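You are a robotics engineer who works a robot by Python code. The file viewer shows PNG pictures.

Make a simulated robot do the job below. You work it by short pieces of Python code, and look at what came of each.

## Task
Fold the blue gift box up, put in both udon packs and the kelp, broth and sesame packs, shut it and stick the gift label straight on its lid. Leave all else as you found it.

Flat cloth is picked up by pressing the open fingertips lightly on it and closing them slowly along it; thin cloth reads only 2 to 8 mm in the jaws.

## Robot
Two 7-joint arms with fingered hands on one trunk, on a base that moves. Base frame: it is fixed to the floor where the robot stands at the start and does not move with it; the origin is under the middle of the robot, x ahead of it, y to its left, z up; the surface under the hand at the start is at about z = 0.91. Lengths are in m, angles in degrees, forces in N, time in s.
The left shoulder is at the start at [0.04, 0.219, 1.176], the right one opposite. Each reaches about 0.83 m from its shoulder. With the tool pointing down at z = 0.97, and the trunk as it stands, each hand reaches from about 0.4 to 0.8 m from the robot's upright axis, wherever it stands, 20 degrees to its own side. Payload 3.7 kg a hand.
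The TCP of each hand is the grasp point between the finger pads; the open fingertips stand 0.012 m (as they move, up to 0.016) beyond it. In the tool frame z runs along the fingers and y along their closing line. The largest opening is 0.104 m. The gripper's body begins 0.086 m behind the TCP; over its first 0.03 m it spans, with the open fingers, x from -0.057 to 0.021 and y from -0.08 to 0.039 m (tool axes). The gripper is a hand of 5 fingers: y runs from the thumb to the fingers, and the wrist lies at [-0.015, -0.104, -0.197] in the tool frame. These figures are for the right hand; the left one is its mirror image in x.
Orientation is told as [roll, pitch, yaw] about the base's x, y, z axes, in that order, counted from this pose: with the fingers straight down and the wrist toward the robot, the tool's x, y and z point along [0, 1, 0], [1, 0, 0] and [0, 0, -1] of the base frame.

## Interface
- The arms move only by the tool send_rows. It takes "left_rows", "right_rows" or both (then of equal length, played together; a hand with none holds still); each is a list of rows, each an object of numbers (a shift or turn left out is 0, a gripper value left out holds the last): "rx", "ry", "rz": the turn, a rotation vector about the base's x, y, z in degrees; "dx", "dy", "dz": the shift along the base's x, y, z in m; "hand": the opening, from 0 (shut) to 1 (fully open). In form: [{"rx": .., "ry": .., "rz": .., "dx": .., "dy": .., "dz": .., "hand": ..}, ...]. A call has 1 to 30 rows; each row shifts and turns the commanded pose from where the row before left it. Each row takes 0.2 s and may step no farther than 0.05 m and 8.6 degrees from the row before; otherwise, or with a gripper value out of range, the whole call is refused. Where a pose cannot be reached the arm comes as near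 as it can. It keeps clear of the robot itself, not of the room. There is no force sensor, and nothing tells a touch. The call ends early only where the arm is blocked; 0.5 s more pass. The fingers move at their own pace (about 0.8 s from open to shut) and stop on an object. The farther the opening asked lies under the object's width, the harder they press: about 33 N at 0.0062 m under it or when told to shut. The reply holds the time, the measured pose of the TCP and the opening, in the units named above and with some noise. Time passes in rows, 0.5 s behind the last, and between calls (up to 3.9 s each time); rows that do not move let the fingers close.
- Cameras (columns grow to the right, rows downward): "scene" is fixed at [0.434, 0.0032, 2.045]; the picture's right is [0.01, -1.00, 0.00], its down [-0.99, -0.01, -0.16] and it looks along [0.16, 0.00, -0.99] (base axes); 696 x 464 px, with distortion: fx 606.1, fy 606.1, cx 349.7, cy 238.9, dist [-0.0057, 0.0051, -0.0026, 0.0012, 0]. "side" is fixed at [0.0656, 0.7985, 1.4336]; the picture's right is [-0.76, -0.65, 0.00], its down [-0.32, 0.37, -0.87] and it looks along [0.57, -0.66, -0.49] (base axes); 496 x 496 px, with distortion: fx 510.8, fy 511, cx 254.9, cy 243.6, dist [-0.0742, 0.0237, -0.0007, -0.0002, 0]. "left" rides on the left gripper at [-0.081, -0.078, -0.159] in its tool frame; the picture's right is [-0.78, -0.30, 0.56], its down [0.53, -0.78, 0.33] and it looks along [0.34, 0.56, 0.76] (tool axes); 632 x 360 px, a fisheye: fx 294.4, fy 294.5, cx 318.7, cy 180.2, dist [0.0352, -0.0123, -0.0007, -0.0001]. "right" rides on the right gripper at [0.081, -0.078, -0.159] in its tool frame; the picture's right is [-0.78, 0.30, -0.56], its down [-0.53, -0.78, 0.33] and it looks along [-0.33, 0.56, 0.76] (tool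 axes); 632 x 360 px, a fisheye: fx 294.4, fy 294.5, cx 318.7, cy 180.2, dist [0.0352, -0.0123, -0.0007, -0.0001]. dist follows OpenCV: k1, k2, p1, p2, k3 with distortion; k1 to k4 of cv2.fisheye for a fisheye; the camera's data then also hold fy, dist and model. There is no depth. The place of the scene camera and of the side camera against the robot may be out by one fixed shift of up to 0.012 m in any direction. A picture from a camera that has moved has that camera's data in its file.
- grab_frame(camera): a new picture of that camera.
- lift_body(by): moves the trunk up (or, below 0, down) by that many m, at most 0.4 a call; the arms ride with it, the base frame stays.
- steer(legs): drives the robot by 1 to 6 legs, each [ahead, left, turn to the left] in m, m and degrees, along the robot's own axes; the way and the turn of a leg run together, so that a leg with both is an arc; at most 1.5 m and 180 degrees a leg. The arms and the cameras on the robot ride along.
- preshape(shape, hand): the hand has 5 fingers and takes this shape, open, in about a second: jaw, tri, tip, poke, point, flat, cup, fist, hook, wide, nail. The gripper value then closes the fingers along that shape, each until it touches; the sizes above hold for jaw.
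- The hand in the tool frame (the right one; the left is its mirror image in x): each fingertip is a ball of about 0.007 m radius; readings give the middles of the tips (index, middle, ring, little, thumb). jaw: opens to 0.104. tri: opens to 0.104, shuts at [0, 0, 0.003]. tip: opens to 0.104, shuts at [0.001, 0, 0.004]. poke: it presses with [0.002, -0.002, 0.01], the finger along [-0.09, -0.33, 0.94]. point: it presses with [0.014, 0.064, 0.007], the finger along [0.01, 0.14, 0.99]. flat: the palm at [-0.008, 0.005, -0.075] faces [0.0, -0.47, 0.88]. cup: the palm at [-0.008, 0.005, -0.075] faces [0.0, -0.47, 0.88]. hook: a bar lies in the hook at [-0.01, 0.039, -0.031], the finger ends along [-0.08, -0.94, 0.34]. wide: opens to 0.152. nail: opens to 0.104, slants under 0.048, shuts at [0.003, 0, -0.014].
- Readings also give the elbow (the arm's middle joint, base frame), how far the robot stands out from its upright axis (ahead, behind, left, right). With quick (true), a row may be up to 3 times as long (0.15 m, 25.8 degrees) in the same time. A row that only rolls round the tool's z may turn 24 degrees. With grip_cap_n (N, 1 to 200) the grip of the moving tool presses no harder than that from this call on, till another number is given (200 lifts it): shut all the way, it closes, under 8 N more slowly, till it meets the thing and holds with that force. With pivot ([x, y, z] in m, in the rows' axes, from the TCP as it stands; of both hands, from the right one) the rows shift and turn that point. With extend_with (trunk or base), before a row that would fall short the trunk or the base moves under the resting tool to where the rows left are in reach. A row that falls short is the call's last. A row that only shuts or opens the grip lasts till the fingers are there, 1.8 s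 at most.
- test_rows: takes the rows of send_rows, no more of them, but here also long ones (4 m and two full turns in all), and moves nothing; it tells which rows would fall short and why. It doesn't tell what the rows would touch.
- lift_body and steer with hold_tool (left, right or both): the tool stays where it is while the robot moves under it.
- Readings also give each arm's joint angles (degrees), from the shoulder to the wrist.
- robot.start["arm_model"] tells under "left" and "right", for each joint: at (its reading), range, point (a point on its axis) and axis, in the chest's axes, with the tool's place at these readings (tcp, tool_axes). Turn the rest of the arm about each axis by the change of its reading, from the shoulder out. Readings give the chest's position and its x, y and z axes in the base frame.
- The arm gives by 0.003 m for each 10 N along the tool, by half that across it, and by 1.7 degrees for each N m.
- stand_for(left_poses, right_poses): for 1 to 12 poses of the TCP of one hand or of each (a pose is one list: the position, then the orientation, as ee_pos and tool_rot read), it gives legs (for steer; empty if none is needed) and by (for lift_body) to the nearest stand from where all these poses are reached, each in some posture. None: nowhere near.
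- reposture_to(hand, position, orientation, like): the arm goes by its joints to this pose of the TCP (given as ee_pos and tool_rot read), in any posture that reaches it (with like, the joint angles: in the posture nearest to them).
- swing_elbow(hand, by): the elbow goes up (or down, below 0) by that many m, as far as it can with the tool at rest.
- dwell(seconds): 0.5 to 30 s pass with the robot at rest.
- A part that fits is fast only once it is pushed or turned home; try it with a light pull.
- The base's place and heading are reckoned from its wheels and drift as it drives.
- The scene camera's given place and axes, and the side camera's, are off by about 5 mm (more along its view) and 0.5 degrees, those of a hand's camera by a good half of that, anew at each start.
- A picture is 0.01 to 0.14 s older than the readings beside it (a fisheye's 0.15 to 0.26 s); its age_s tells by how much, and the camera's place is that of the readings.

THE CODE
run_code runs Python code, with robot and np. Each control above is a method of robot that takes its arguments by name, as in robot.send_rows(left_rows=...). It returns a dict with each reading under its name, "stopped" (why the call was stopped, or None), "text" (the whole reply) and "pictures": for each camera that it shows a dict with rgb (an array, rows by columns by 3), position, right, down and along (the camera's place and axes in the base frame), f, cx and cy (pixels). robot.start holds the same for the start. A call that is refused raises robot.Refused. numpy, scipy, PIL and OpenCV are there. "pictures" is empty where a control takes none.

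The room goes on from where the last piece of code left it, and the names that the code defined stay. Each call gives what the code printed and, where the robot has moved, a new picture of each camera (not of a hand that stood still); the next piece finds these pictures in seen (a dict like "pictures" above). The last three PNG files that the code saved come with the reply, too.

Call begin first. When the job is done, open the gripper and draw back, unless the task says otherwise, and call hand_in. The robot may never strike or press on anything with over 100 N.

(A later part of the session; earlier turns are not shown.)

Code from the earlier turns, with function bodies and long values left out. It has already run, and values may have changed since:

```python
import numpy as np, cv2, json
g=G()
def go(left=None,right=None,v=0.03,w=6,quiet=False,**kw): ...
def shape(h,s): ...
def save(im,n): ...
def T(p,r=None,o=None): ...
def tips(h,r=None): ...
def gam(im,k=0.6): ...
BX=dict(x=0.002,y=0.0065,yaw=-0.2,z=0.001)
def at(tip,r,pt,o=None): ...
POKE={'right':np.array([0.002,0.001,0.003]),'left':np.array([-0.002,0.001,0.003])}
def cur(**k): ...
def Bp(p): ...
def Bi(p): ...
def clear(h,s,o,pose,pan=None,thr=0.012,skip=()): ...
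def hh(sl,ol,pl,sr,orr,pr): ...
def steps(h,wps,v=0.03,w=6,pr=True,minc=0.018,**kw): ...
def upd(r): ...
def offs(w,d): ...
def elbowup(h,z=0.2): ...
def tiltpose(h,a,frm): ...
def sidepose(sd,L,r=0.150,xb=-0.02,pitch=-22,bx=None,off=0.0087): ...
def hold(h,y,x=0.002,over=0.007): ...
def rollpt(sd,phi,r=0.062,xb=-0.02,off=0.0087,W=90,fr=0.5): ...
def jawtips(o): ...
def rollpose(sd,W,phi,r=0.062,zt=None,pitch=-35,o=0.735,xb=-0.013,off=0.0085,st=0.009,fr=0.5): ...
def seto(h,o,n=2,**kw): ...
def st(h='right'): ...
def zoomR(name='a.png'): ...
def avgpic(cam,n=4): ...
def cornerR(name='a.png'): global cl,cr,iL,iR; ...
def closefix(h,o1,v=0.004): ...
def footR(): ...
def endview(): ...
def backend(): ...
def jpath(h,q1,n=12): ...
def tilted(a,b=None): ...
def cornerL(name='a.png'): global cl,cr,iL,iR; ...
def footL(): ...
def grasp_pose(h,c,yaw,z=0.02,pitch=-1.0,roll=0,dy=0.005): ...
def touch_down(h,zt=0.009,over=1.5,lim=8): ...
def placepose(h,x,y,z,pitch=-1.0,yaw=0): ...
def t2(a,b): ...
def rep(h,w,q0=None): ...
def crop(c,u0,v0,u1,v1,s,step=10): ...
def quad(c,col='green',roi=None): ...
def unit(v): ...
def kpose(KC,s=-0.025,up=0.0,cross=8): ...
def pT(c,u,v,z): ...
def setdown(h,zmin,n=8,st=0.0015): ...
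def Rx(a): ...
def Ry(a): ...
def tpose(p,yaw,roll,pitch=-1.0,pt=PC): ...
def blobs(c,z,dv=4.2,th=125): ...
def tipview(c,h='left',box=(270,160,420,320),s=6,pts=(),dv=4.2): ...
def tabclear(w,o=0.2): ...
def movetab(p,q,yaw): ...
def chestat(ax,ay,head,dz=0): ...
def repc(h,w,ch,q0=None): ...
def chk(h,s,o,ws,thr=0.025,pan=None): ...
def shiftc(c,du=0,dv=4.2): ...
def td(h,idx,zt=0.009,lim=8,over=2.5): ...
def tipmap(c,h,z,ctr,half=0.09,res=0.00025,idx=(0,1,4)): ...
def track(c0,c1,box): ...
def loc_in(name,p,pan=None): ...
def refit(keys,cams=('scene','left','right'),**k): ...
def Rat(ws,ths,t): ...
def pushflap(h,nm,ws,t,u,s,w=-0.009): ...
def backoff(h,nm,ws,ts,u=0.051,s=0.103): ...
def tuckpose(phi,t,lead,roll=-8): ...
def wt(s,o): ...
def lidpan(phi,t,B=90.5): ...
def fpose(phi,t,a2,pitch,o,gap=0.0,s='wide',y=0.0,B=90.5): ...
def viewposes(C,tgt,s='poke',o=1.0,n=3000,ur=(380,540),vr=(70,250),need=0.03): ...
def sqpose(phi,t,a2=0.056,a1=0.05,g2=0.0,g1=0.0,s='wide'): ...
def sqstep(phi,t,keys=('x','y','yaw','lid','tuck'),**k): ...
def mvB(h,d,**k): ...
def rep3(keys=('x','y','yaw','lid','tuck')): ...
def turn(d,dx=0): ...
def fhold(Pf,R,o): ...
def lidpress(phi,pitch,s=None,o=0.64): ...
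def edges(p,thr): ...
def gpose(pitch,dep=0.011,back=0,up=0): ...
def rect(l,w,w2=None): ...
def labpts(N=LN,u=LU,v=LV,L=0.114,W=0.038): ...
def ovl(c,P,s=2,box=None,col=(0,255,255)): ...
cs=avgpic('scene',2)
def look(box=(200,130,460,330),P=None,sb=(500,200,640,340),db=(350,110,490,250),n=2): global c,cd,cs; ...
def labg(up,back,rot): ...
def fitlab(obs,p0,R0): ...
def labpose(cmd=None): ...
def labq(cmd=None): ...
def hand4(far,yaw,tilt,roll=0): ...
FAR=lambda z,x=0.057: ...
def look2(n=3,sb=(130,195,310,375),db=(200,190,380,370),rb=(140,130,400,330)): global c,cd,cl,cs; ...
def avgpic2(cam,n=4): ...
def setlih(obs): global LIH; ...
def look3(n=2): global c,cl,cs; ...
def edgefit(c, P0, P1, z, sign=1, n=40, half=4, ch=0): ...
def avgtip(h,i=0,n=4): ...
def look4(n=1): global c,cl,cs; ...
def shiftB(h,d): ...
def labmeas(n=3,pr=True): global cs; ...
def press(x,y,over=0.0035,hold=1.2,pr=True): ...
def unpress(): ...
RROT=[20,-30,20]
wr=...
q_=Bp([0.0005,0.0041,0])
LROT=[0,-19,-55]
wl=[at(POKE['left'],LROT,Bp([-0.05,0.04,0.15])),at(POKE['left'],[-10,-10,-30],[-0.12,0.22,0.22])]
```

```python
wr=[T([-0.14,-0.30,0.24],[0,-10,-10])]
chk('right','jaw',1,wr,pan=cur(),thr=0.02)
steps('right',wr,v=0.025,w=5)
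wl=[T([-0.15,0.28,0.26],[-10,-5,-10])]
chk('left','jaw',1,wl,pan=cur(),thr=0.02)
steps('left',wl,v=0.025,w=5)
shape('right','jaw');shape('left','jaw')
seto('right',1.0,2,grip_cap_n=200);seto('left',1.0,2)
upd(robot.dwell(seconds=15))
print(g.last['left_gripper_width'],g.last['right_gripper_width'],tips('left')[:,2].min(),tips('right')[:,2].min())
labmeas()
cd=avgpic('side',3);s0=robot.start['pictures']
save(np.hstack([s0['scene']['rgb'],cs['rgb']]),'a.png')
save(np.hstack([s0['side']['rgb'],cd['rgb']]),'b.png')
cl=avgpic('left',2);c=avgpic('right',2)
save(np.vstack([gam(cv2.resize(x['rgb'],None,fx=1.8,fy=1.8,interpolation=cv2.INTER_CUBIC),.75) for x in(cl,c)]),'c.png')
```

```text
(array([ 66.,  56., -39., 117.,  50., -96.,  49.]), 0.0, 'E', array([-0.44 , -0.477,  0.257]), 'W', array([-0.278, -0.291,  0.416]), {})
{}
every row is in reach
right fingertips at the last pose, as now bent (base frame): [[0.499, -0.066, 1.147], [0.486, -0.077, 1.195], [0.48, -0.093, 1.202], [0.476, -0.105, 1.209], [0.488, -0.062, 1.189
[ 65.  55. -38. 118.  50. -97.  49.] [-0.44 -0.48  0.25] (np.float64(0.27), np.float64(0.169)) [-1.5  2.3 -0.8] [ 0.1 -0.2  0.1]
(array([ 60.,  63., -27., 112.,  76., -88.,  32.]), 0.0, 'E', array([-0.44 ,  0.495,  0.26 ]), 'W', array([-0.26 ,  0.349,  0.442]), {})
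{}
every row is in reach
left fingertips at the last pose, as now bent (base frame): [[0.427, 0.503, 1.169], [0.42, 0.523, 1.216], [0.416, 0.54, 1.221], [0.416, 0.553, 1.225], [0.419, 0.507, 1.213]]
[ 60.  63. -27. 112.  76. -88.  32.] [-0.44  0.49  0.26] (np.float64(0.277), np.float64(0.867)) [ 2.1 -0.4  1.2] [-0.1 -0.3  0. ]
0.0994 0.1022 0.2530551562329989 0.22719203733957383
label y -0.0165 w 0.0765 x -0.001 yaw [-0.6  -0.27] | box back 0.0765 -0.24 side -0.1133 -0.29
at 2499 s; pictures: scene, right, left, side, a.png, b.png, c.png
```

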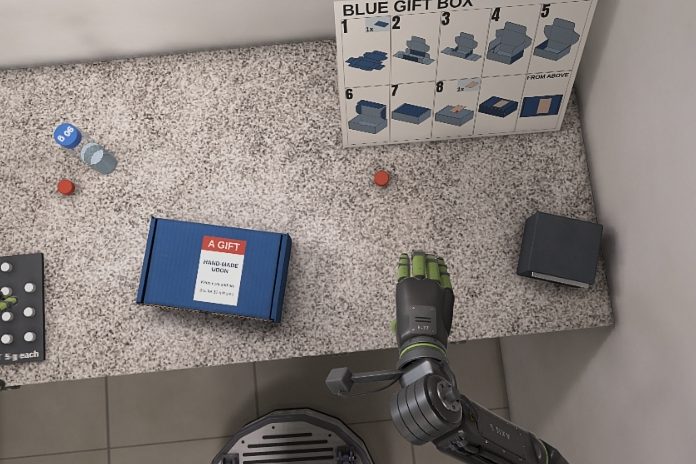

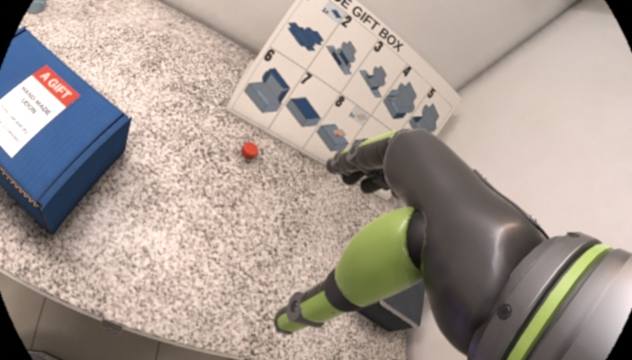

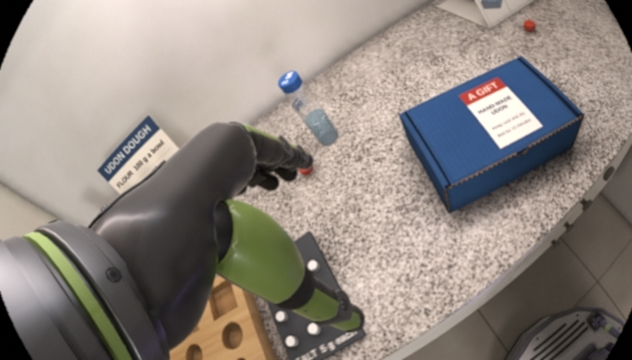

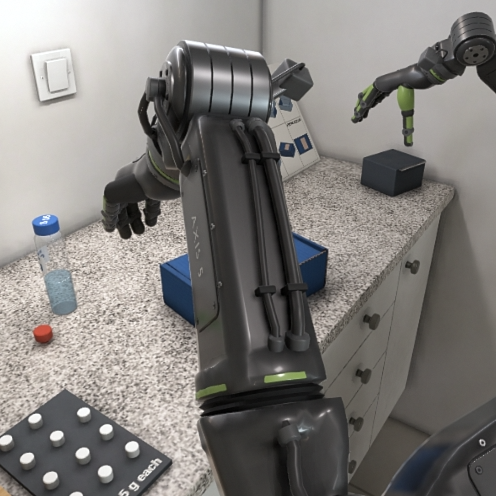

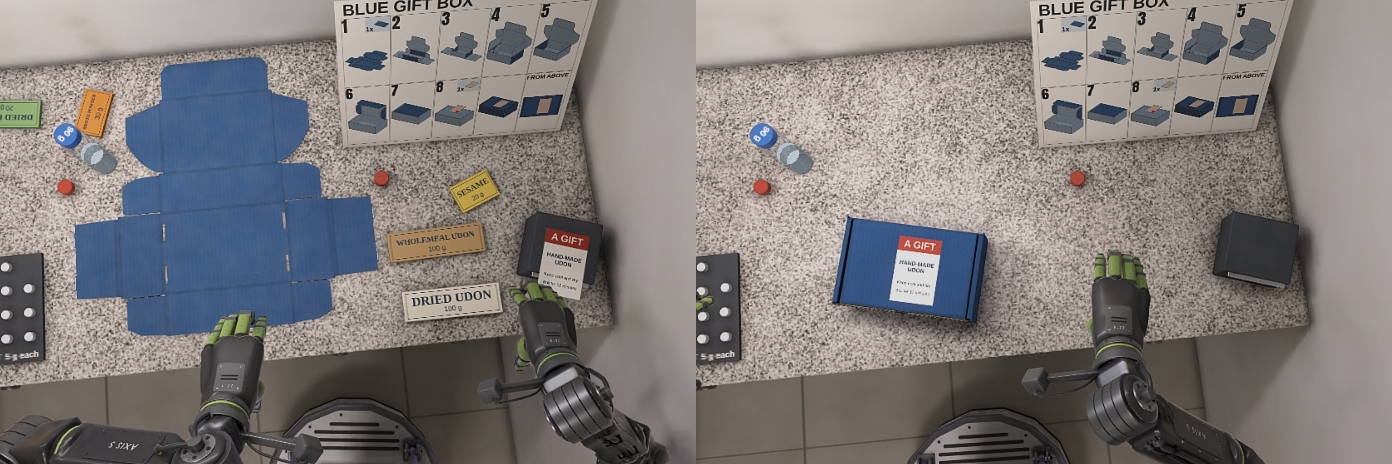

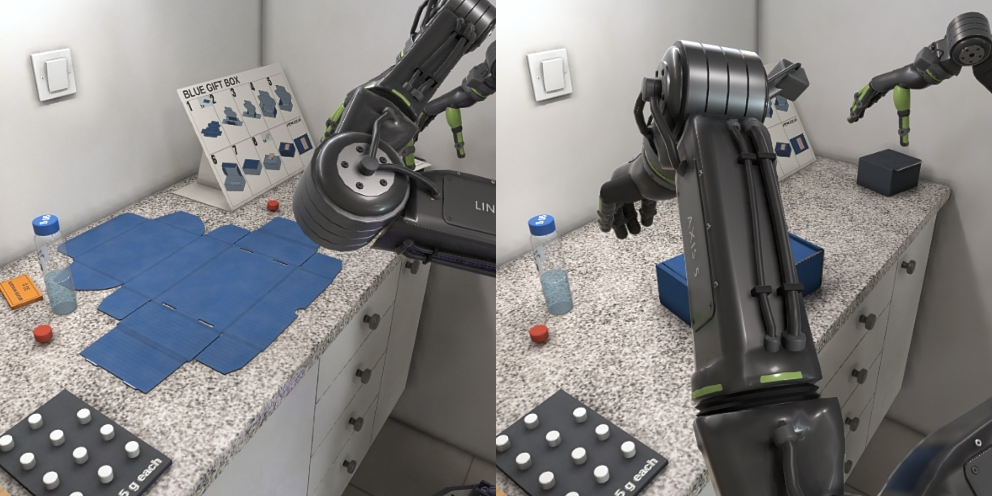

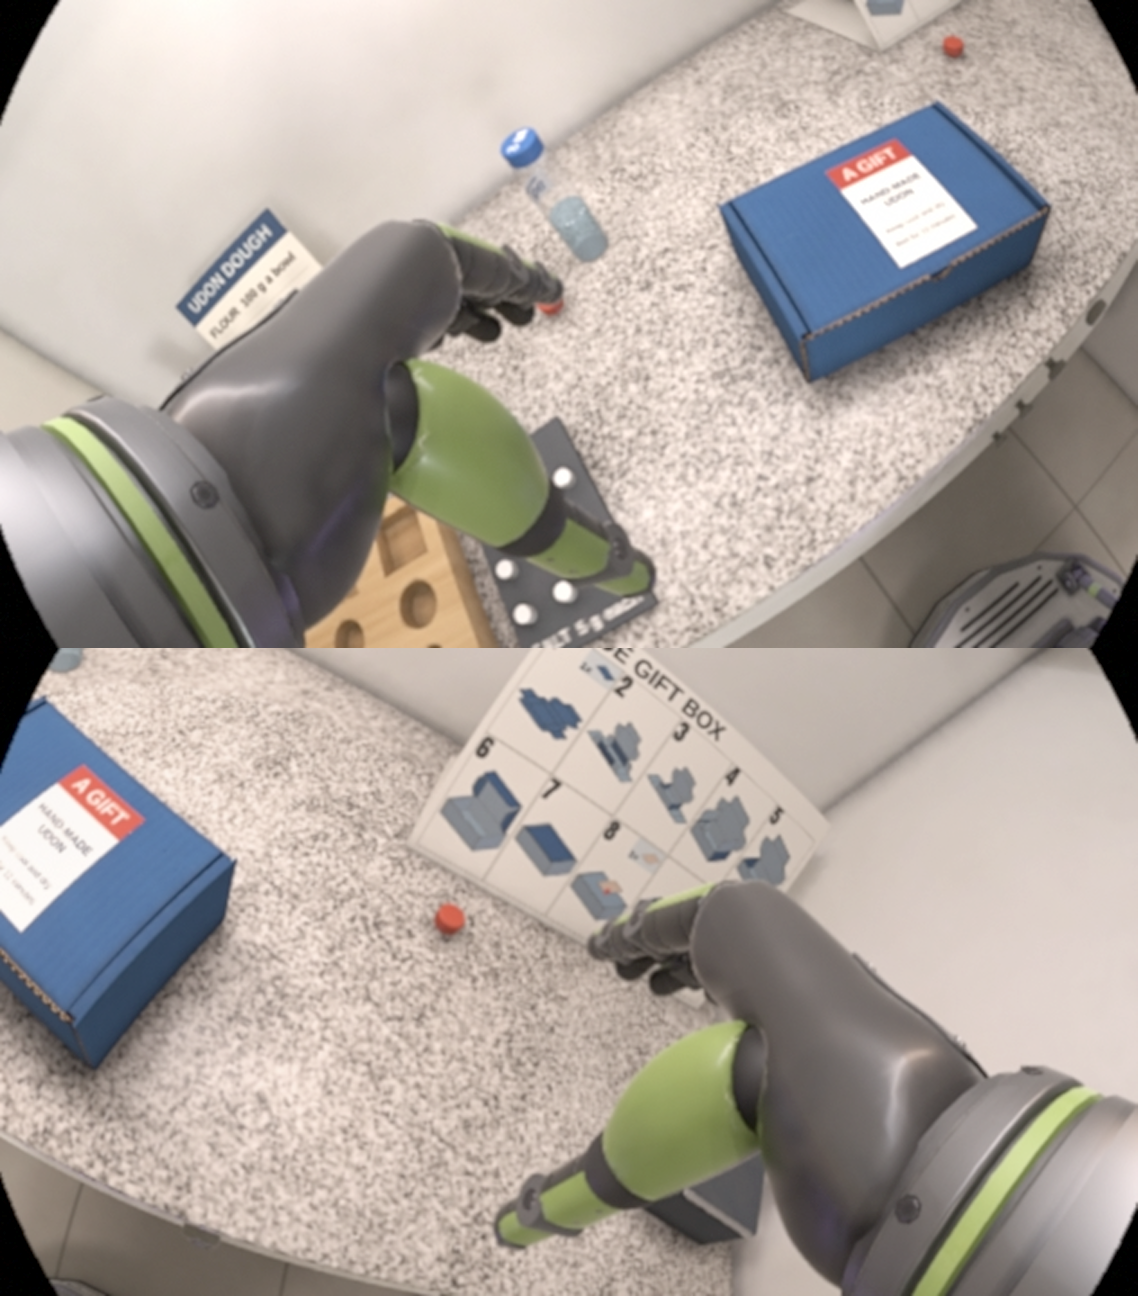

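Request:
hand_in()

```text
Handed in.
```

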